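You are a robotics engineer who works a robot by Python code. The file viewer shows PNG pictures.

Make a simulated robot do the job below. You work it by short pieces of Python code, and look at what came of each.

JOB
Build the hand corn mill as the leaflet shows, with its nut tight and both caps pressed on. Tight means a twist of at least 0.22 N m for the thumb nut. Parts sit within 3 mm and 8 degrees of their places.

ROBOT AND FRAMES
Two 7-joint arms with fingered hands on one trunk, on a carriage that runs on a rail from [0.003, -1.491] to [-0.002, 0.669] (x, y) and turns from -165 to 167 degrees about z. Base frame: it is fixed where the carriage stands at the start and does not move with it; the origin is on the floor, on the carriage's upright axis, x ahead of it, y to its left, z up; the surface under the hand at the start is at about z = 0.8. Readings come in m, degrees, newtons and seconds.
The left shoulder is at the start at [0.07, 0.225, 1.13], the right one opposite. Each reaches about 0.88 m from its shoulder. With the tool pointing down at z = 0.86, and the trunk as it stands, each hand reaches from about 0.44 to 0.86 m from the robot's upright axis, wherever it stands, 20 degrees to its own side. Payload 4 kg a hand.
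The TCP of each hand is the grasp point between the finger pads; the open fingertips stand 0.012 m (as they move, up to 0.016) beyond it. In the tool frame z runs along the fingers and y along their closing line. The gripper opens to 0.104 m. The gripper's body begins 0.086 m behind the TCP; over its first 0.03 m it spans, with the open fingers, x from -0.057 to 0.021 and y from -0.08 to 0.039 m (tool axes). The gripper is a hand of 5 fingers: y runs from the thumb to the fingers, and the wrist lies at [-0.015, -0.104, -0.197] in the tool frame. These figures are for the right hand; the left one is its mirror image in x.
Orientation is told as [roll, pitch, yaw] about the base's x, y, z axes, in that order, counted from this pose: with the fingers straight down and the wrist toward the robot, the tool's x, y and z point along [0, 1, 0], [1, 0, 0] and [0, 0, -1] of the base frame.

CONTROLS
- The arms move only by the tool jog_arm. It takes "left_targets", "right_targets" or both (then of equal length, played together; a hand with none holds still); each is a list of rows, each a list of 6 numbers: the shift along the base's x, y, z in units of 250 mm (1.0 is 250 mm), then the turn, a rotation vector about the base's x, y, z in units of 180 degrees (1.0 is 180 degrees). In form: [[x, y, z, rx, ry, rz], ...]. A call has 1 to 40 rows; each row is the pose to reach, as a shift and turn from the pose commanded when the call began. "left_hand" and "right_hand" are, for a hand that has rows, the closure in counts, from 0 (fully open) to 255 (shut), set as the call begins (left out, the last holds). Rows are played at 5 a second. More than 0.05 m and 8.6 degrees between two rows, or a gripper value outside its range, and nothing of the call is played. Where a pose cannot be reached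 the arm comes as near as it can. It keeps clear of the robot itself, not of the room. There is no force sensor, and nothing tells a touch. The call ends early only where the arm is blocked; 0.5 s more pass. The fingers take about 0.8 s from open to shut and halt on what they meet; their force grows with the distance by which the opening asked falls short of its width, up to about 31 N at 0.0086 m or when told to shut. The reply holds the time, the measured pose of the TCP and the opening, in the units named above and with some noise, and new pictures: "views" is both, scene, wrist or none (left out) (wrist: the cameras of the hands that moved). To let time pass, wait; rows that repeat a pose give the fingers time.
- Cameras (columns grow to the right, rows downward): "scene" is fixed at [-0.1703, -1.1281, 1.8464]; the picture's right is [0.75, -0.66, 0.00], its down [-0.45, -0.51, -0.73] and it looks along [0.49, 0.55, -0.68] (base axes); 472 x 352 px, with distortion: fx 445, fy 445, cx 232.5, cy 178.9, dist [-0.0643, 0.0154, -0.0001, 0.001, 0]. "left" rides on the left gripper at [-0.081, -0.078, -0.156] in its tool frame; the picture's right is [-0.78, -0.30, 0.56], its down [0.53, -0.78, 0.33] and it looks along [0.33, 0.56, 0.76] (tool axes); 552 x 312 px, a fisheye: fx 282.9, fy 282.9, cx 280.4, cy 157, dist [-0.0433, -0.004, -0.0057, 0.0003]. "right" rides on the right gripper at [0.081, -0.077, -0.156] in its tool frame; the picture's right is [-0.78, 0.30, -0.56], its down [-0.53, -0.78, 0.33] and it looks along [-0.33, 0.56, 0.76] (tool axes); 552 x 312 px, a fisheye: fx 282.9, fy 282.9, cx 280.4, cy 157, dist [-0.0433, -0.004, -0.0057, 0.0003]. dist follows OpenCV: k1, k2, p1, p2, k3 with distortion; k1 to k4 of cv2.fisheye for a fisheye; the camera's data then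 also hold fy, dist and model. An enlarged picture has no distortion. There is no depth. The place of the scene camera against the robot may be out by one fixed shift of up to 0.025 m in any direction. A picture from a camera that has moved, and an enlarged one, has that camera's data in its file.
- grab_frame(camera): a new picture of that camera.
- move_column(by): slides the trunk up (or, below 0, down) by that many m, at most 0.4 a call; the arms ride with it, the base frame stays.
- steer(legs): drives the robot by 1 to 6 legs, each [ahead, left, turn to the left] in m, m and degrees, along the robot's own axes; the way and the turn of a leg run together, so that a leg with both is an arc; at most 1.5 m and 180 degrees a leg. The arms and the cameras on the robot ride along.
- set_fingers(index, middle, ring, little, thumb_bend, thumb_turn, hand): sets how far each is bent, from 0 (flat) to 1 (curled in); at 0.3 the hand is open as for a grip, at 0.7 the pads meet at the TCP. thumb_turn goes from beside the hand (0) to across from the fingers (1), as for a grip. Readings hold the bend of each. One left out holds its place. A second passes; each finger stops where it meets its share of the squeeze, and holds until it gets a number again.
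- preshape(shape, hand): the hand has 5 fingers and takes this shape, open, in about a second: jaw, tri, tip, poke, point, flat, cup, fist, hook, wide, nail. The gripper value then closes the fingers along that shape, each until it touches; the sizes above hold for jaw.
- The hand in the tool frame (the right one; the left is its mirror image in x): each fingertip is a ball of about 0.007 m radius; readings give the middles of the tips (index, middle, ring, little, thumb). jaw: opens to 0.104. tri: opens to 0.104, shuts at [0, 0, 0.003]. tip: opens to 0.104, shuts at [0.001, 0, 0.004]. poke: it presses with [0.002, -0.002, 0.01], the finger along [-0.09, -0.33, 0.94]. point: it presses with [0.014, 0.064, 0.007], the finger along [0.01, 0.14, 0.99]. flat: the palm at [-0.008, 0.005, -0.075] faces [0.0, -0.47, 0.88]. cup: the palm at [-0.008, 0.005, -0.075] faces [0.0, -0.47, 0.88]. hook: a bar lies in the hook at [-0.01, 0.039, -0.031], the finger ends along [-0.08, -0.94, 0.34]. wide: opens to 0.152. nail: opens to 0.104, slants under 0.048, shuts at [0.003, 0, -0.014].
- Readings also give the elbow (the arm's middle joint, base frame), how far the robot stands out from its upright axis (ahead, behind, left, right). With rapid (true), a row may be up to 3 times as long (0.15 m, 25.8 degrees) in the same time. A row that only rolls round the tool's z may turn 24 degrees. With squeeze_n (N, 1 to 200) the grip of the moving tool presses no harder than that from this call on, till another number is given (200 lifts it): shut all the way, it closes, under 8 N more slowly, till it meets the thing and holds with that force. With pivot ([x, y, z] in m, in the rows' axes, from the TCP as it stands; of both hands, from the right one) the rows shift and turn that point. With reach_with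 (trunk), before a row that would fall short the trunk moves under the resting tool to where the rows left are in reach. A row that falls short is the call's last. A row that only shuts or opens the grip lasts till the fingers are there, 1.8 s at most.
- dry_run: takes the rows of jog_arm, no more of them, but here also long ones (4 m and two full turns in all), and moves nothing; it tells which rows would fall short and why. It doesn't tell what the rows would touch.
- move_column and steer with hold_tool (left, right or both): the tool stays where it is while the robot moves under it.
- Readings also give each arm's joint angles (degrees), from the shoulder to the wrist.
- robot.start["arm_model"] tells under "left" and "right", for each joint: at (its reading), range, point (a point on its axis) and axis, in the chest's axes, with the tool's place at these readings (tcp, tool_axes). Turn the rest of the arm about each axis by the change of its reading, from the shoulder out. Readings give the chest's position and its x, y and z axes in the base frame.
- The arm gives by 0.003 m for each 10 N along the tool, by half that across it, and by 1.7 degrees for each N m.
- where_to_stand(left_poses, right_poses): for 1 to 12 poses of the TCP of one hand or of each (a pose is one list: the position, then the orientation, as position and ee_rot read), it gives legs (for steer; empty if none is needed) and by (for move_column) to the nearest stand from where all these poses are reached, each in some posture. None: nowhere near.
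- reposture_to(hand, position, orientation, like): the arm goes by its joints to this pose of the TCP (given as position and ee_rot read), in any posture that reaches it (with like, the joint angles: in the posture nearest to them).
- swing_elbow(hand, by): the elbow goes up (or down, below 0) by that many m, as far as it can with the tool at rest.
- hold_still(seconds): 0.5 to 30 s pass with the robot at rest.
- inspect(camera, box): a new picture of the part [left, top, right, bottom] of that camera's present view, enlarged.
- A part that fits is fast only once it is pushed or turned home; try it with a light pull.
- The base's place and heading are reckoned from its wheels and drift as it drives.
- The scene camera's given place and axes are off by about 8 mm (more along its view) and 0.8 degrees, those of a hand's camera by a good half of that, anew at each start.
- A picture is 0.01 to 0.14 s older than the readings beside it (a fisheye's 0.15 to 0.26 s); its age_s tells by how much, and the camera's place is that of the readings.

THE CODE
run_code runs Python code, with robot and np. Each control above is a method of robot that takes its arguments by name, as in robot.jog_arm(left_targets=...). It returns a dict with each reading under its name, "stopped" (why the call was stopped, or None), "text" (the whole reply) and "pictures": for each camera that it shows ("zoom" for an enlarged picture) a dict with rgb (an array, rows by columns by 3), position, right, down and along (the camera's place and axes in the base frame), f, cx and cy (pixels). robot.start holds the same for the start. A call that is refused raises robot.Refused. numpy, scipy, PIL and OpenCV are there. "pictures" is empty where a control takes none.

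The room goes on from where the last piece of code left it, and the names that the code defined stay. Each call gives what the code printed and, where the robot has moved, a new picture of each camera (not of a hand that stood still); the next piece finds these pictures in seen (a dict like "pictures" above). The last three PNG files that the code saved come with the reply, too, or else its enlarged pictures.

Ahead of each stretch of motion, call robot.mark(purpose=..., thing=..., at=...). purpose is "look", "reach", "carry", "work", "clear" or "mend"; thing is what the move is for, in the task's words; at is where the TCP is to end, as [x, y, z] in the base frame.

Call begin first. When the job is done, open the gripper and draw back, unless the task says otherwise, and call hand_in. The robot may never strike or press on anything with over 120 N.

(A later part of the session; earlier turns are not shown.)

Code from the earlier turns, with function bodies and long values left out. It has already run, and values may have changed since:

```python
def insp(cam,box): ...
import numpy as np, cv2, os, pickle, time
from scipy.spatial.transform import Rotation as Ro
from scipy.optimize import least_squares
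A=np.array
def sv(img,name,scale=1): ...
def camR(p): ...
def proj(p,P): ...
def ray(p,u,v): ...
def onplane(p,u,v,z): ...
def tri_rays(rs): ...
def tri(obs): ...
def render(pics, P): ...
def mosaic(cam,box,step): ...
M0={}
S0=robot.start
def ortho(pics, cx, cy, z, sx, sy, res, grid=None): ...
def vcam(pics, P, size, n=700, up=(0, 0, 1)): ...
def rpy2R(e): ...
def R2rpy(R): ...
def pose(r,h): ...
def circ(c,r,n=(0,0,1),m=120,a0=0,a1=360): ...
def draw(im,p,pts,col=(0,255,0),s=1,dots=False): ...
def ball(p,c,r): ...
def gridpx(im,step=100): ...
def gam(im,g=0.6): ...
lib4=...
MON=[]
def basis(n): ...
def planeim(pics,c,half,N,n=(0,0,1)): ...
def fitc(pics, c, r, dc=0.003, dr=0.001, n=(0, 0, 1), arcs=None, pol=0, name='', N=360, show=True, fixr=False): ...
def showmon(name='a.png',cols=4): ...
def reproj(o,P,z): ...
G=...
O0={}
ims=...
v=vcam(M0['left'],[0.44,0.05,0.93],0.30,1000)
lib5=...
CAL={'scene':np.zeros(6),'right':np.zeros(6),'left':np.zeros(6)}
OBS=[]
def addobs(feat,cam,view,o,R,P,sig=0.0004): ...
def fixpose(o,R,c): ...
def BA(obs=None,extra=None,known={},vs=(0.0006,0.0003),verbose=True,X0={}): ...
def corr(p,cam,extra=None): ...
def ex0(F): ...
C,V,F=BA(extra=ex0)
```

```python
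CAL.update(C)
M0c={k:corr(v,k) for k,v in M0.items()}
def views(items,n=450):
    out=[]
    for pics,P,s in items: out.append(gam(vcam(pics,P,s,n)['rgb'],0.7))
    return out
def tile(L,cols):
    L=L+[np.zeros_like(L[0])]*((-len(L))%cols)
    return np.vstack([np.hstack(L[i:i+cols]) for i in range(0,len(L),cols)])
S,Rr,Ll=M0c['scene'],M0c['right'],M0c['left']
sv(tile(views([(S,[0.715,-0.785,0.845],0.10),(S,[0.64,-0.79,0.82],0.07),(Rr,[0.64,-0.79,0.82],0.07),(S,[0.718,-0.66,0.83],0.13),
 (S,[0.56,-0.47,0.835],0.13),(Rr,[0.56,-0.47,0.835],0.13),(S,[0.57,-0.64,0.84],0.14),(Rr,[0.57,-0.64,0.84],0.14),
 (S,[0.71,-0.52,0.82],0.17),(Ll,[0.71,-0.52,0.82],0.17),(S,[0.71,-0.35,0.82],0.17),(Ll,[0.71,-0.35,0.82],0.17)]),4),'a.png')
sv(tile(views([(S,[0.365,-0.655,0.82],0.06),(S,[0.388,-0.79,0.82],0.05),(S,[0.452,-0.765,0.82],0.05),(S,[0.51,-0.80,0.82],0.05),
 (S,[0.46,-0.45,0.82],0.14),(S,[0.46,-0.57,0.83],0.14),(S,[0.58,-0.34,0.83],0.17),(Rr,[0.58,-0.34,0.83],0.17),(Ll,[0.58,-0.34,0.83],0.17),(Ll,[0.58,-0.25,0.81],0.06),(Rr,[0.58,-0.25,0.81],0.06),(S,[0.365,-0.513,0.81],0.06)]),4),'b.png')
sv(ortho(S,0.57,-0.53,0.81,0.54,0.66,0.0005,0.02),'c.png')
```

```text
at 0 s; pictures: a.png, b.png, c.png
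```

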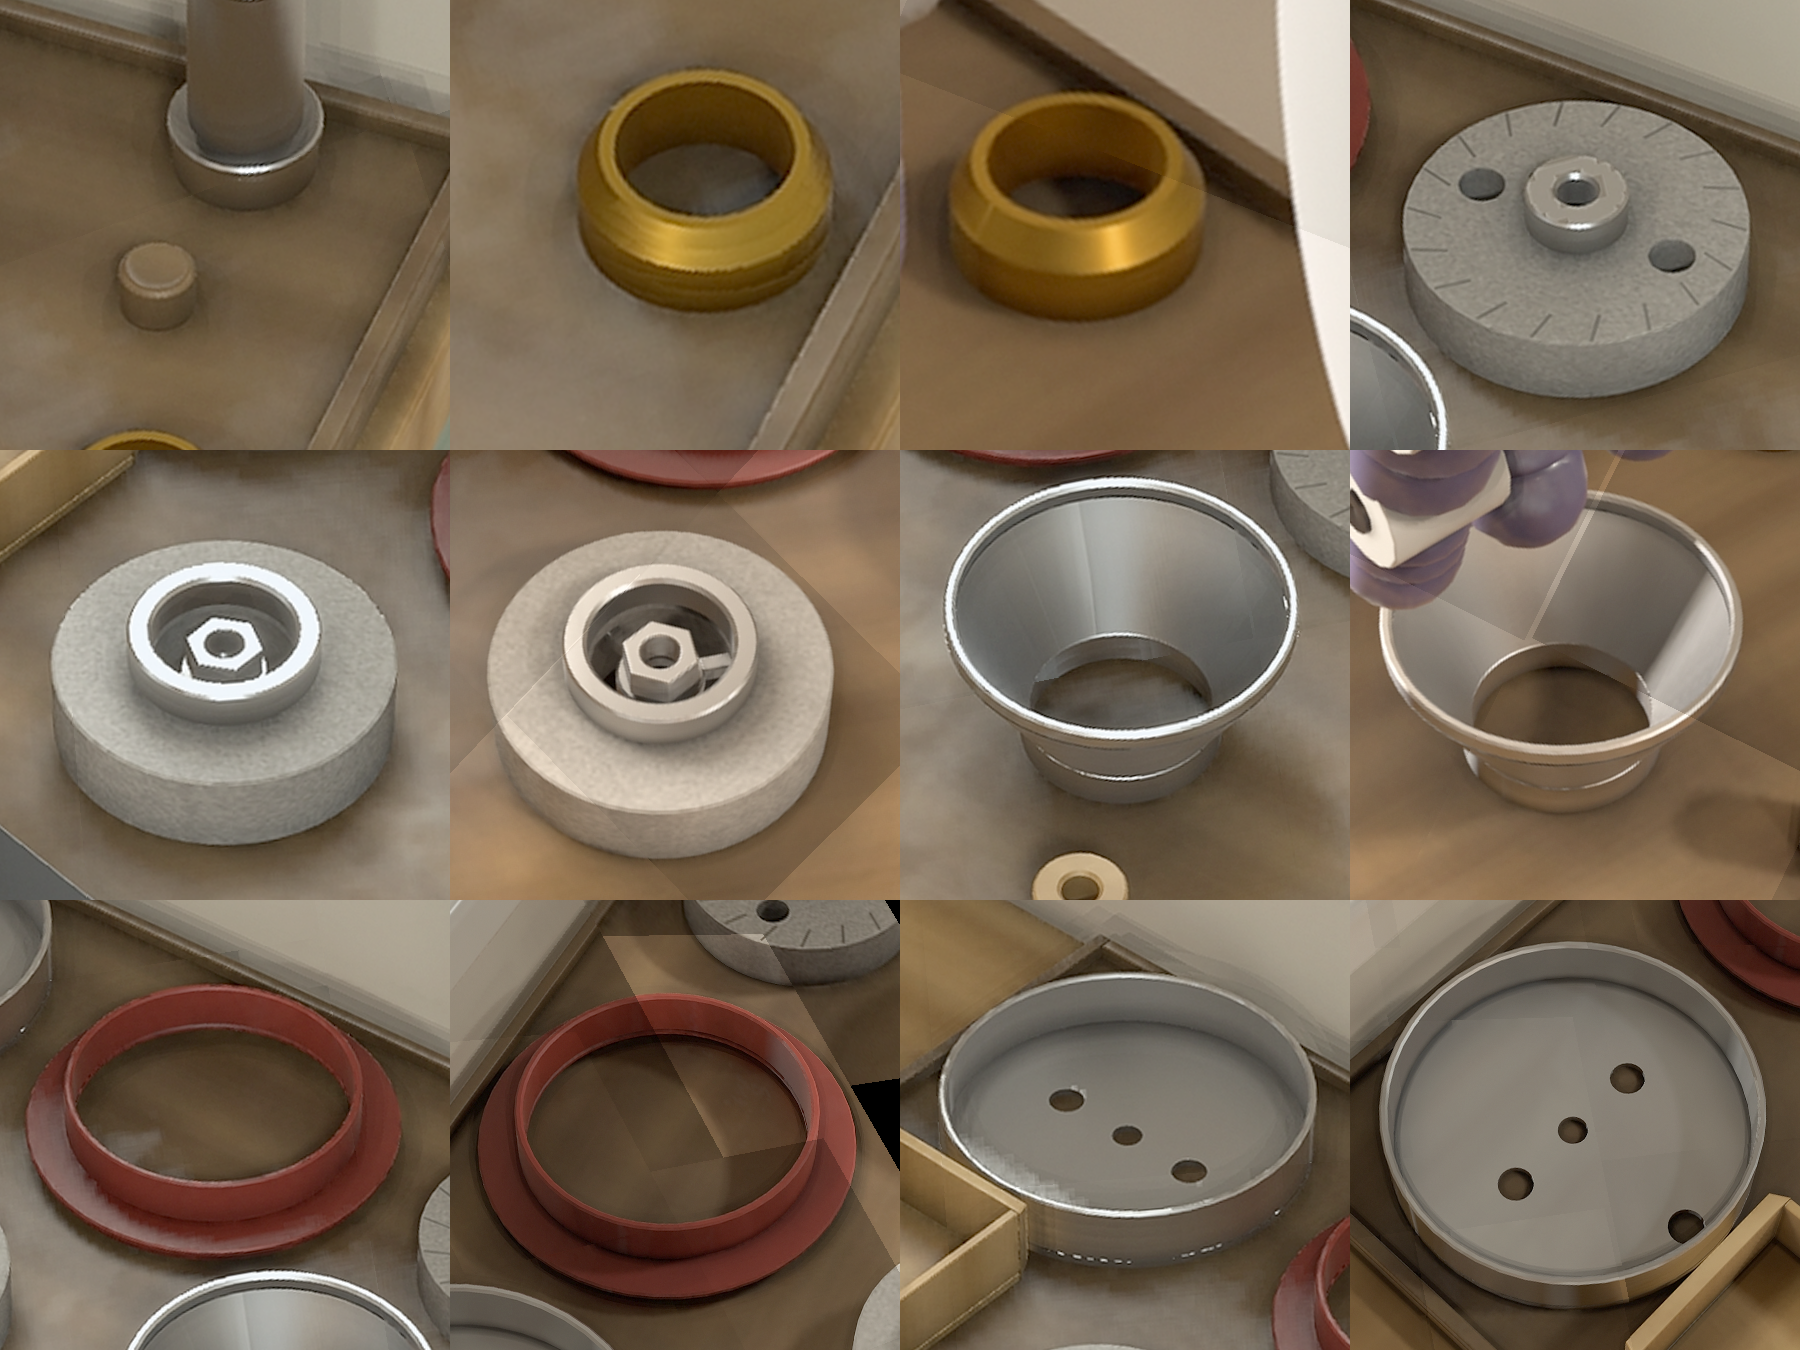

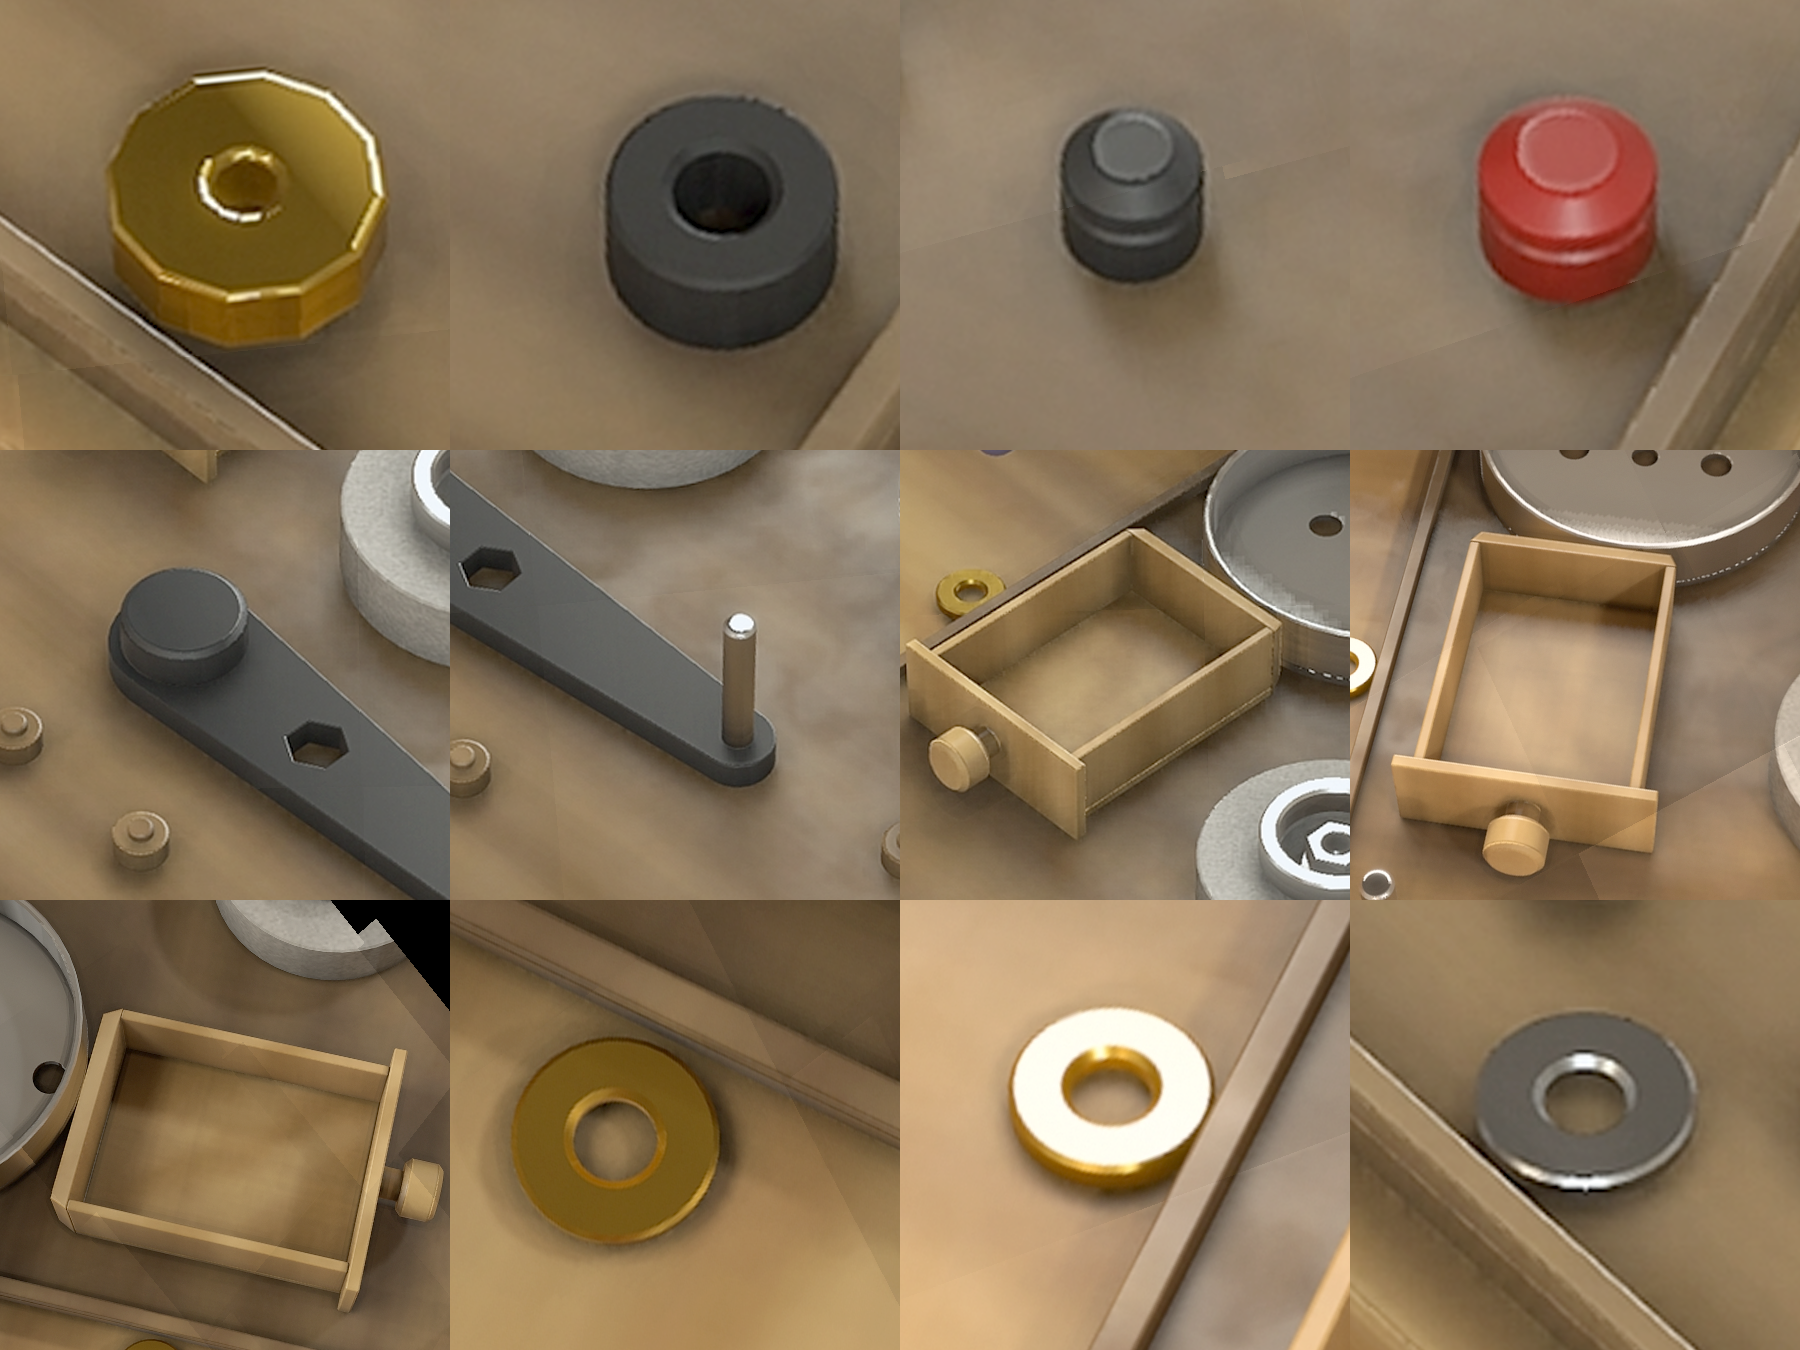

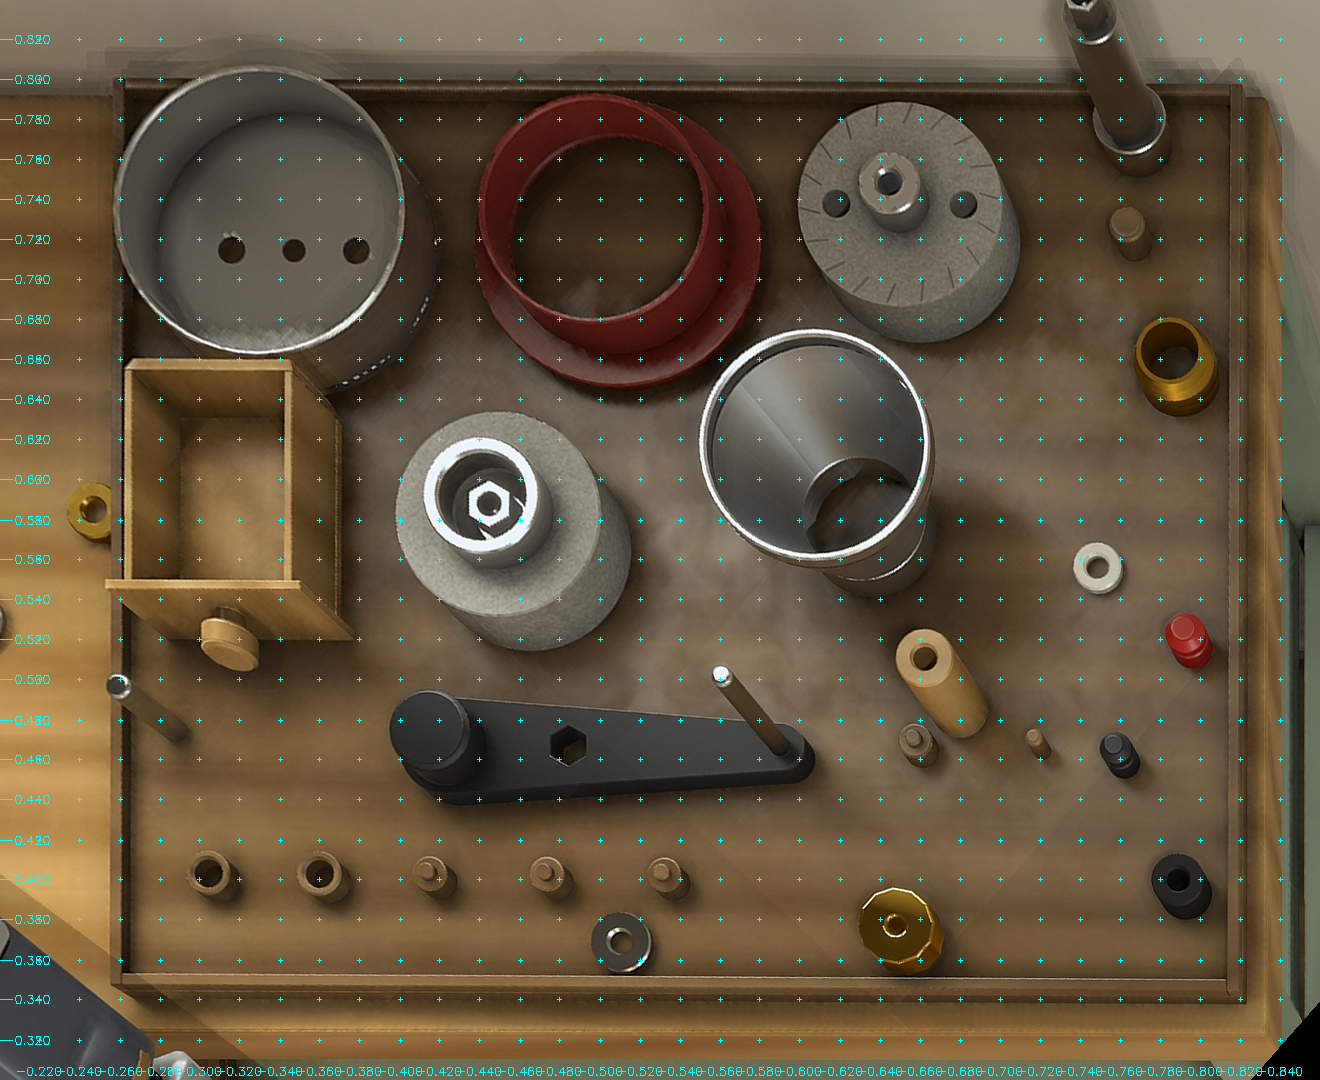

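```python
def two(name,z,xy,r,cams,dc=0.004,dr=0.0015,arcs=None,src=None,pol=0):
    src=src or M0c
    fs=[fitc(src[c],[xy[0],xy[1],z],r,dc,dr,name=name+' '+c,arcs=arcs,pol=pol) for c in cams]
    if len(fs)>1:
        P,e=tri_rays([(f['o'],f['d']) for f in fs])
        print(name,P.round(4),e,'r',[round(1000*f['r']*(f['o'][2]-P[2])/(f['o'][2]-z),2) for f in fs])
    else: P=fs[0]['c']; print(name,P.round(4),'r',round(1000*fs[0]['r'],2))
    return P
two('panrim',0.842,(0.711,-0.35),0.070,('scene','right','left'))
two('ringtop',0.831,(0.711,-0.511),0.056,('scene','right','left'))
two('ringfl',0.814,(0.711,-0.511),0.070,('scene','right','left'))
two('bedtop',0.8325,(0.718,-0.6605),0.050,('scene','left'))
two('bedhub',0.846,(0.718,-0.6605),0.0065,('scene','left'),dr=0.001)
two('runtop',0.836,(0.564,-0.466),0.050,('scene','right'))
two('runneck',0.848,(0.564,-0.466),0.027,('scene','right'))
two('runhex',0.845,(0.564,-0.466),0.0066,('scene','right'),dr=0.0008)
two('hoptop',0.865,(0.572,-0.640),0.056,('scene','right'),dc=0.006)
two('collar',0.826,(0.652,-0.795),0.0145,('scene','right'),dr=0.001)
two('cw',0.83,(0.461,-0.427),0.019,('scene','right'))
two('nut',0.822,(0.371,-0.655),0.005,('scene','right'),dr=0.001)
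showmon('a.png',6)
vs_=vcam(S,[0.76,-0.55,0.93],0.4,900); vr_=vcam(Rr,[0.76,-0.55,0.93],0.4,900)
sv(np.hstack([gridpx(vs_['rgb']),gridpx(vr_['rgb'])]),'b.png')
```

```text
panrim [ 0.7114 -0.3496  0.8363] [np.float64(0.55), np.float64(0.9), np.float64(0.48)] r [np.float64(70.91), np.float64(69.63), np.float64(70.96)]
ringtop [ 0.7104 -0.5136  0.8353] [np.float64(0.72), np.float64(0.57), np.float64(0.57)] r [np.float64(54.55), np.float64(56.29), np.float64(56.56)]
ringfl [ 0.7112 -0.5142  0.818 ] [np.float64(0.45), np.float64(0.21), np.float64(0.44)] r [np.float64(70.9), np.float64(71.25), np.float64(70.85)]
bedtop [ 0.718  -0.6605  0.8324] [np.float64(0.09), np.float64(0.09)] r [np.float64(49.97), np.float64(50.02)]
bedhub [ 0.7179 -0.6605  0.8433] [np.float64(0.01), np.float64(0.01)] r [np.float64(5.53), np.float64(5.58)]
runtop [ 0.5635 -0.4665  0.8359] [np.float64(0.02), np.float64(0.02)] r [np.float64(50.05), np.float64(49.98)]
runneck [ 0.5635 -0.4665  0.8488] [np.float64(0.04), np.float64(0.04)] r [np.float64(27.36), np.float64(27.24)]
runhex [ 0.5637 -0.4665  0.8427] [np.float64(0.04), np.float64(0.04)] r [np.float64(5.86), np.float64(5.98)]
hoptop [ 0.5728 -0.6366  0.868 ] [np.float64(0.3), np.float64(0.3)] r [np.float64(53.92), np.float64(54.54)]
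collar [ 0.6514 -0.7907  0.8259] [np.float64(0.03), np.float64(0.03)] r [np.float64(14.48), np.float64(14.04)]
cw [ 0.4606 -0.4309  0.8329] [np.float64(0.12), np.float64(0.12)] r [np.float64(19.67), np.float64(19.71)]
nut [ 0.3677 -0.6554  0.8274] [np.float64(0.58), np.float64(0.58)] r [np.float64(5.11), np.float64(5.88)]
at 0 s; pictures: a.png, b.png
```

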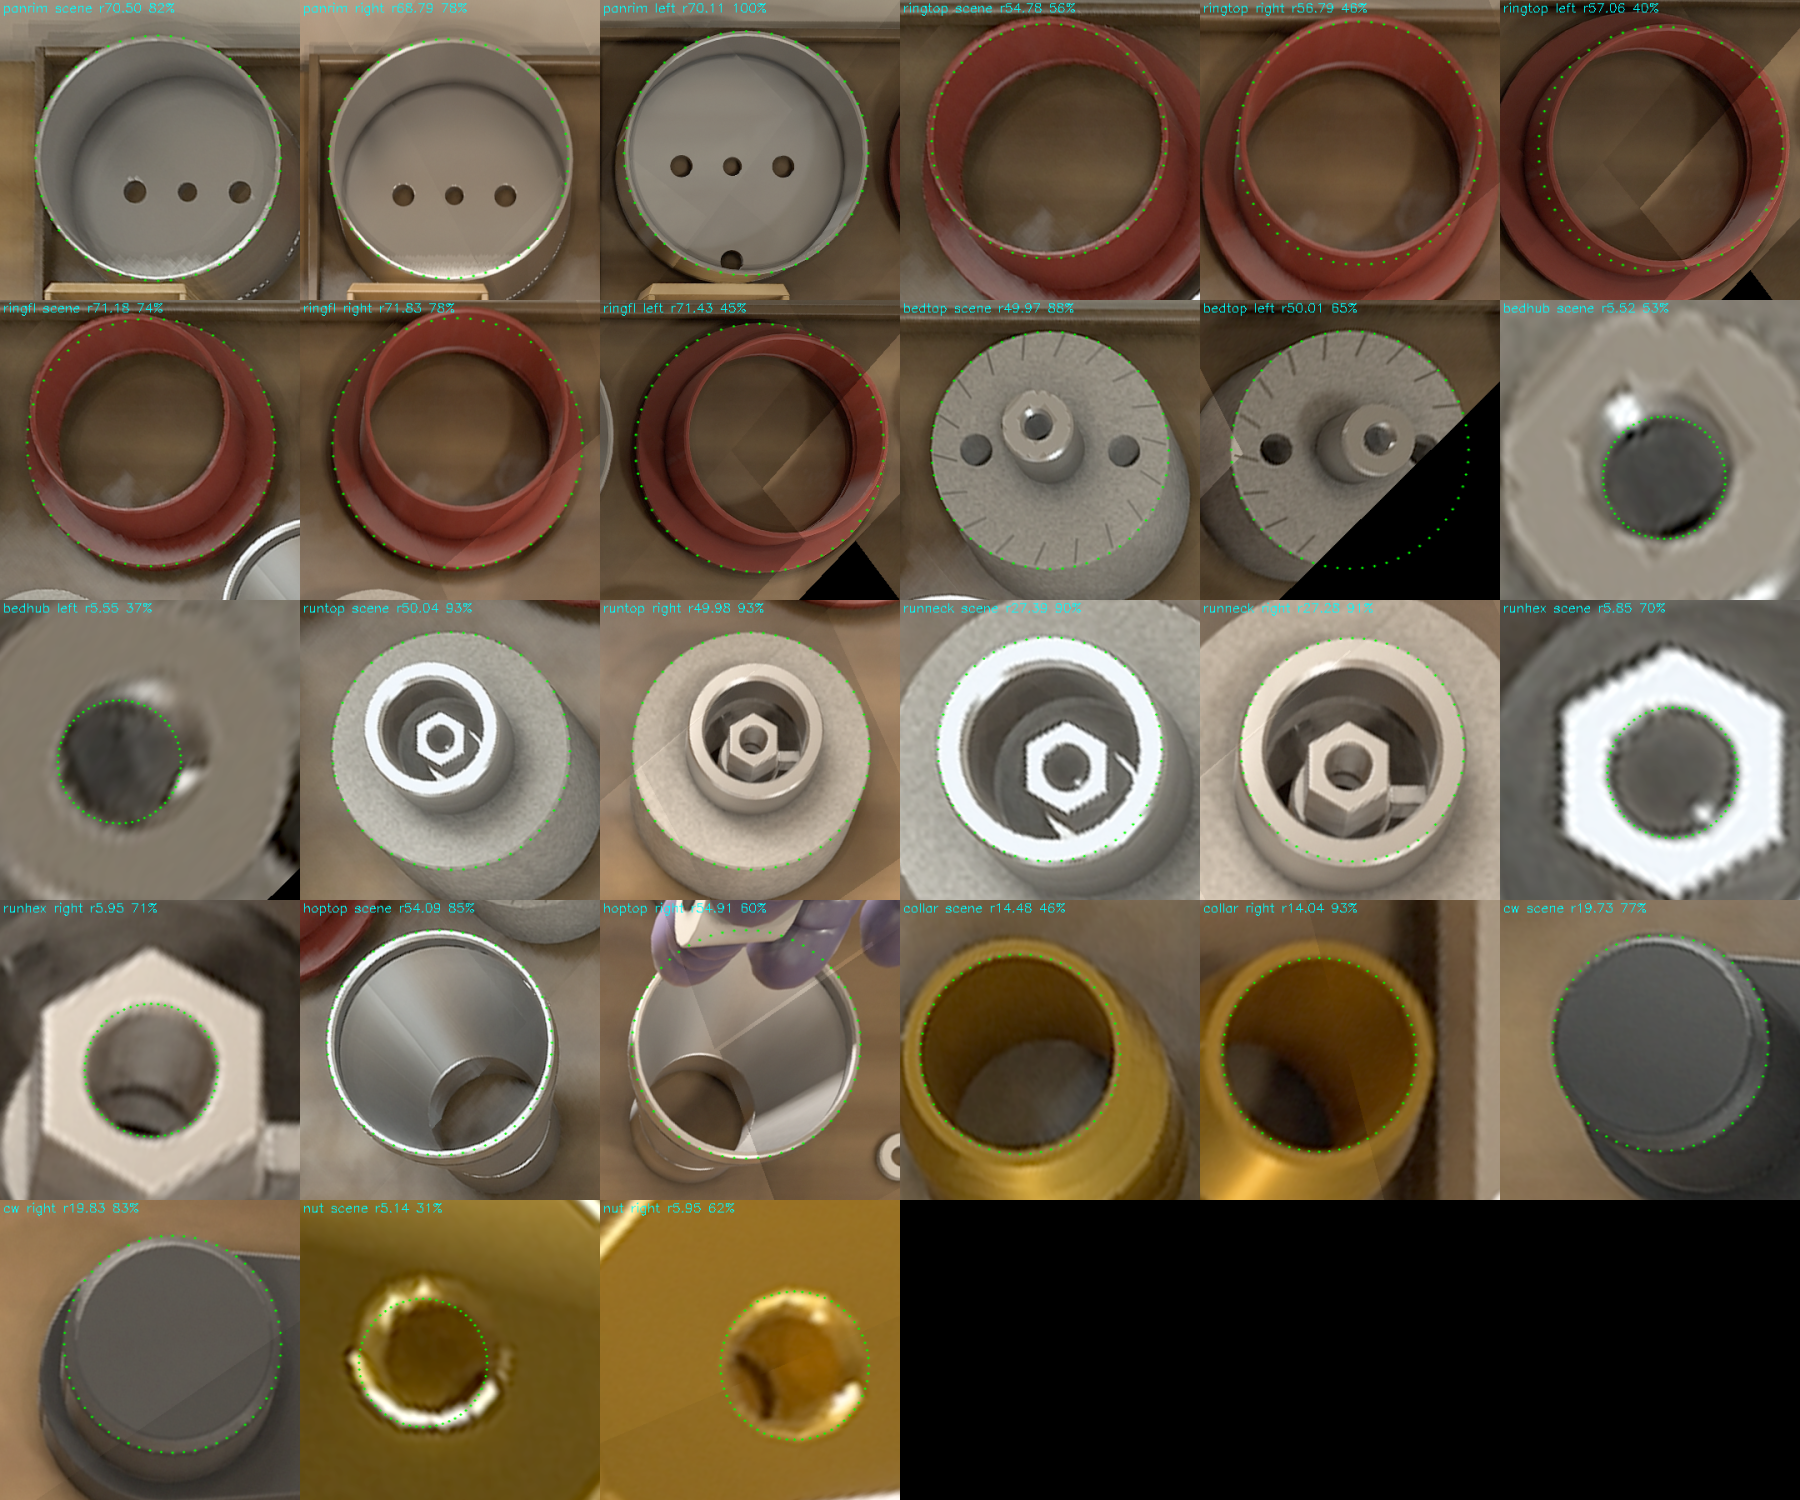

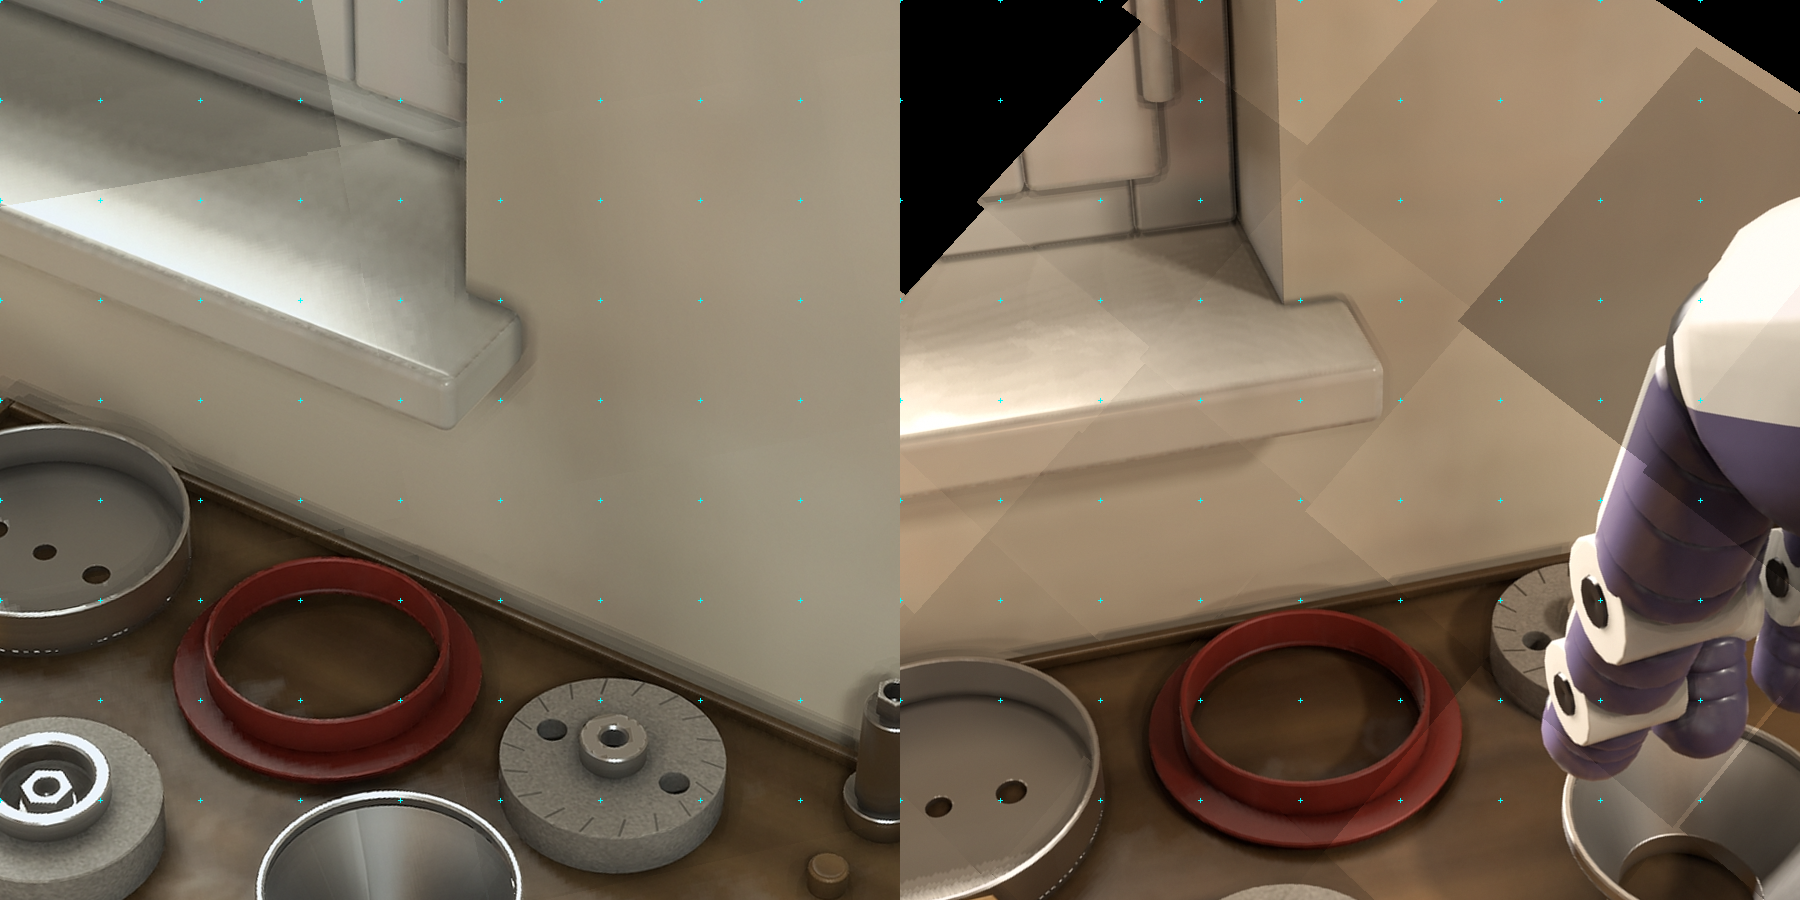

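```python
print('sill front top',tri([(vs_,447,381),(vr_,1376-900,370)]))
print('sill front bottom',tri([(vs_,450,428),(vr_,1380-900,416)]))
print('reveal corner',tri([(vs_,467,294),(vr_,1283-900,305)]))
ex=[insp('scene',b) for b in ([130,70,200,125],[170,90,245,170],[130,0,230,60],[40,0,140,75])]
M0['scene']+=ex; M0c['scene']+=corr(ex,'scene'); S=M0c['scene']
v1=vcam(S,[0.27,-0.47,1.25],0.36,900); v2=vcam(S,[0.57,-0.09,1.25],0.36,900)
out=[]
for v,h in ((v1,'right'),(v2,'left')):
    p,R=pose(S0,h); im=np.ascontiguousarray(gam(v['rgb'],0.8))
    for t in p+A(S0[h+'_fingertips'])@R.T: draw(im,v,ball(v,t,0.007))
    for i,c in enumerate([(255,0,0),(0,255,0),(0,0,255)]): draw(im,v,A([p,p+0.03*R[:,i]]),c)
    draw(im,v,ball(v,M0c[h][0]['position'],0.004),(255,255,0))
    out.append(im)
sv(np.hstack(out),'a.png')
vl=vcam(S,[0.63,0.18,0.95],0.55,1000); vl2=vcam(Rr,[0.63,0.1,0.95],0.55,1000)
sv(np.hstack([gridpx(vl['rgb']),gridpx(vl2['rgb'])]),'b.png')
```

```text
sill front top (array([ 0.7462, -0.5571,  0.9796]), [np.float64(0.92), np.float64(0.92)])
sill front bottom (array([ 0.7455, -0.5592,  0.9558]), [np.float64(0.29), np.float64(0.29)])
reveal corner (array([ 0.8035, -0.5323,  0.9822]), [np.float64(0.48), np.float64(0.48)])
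at 0 s; pictures: a.png, b.png
```

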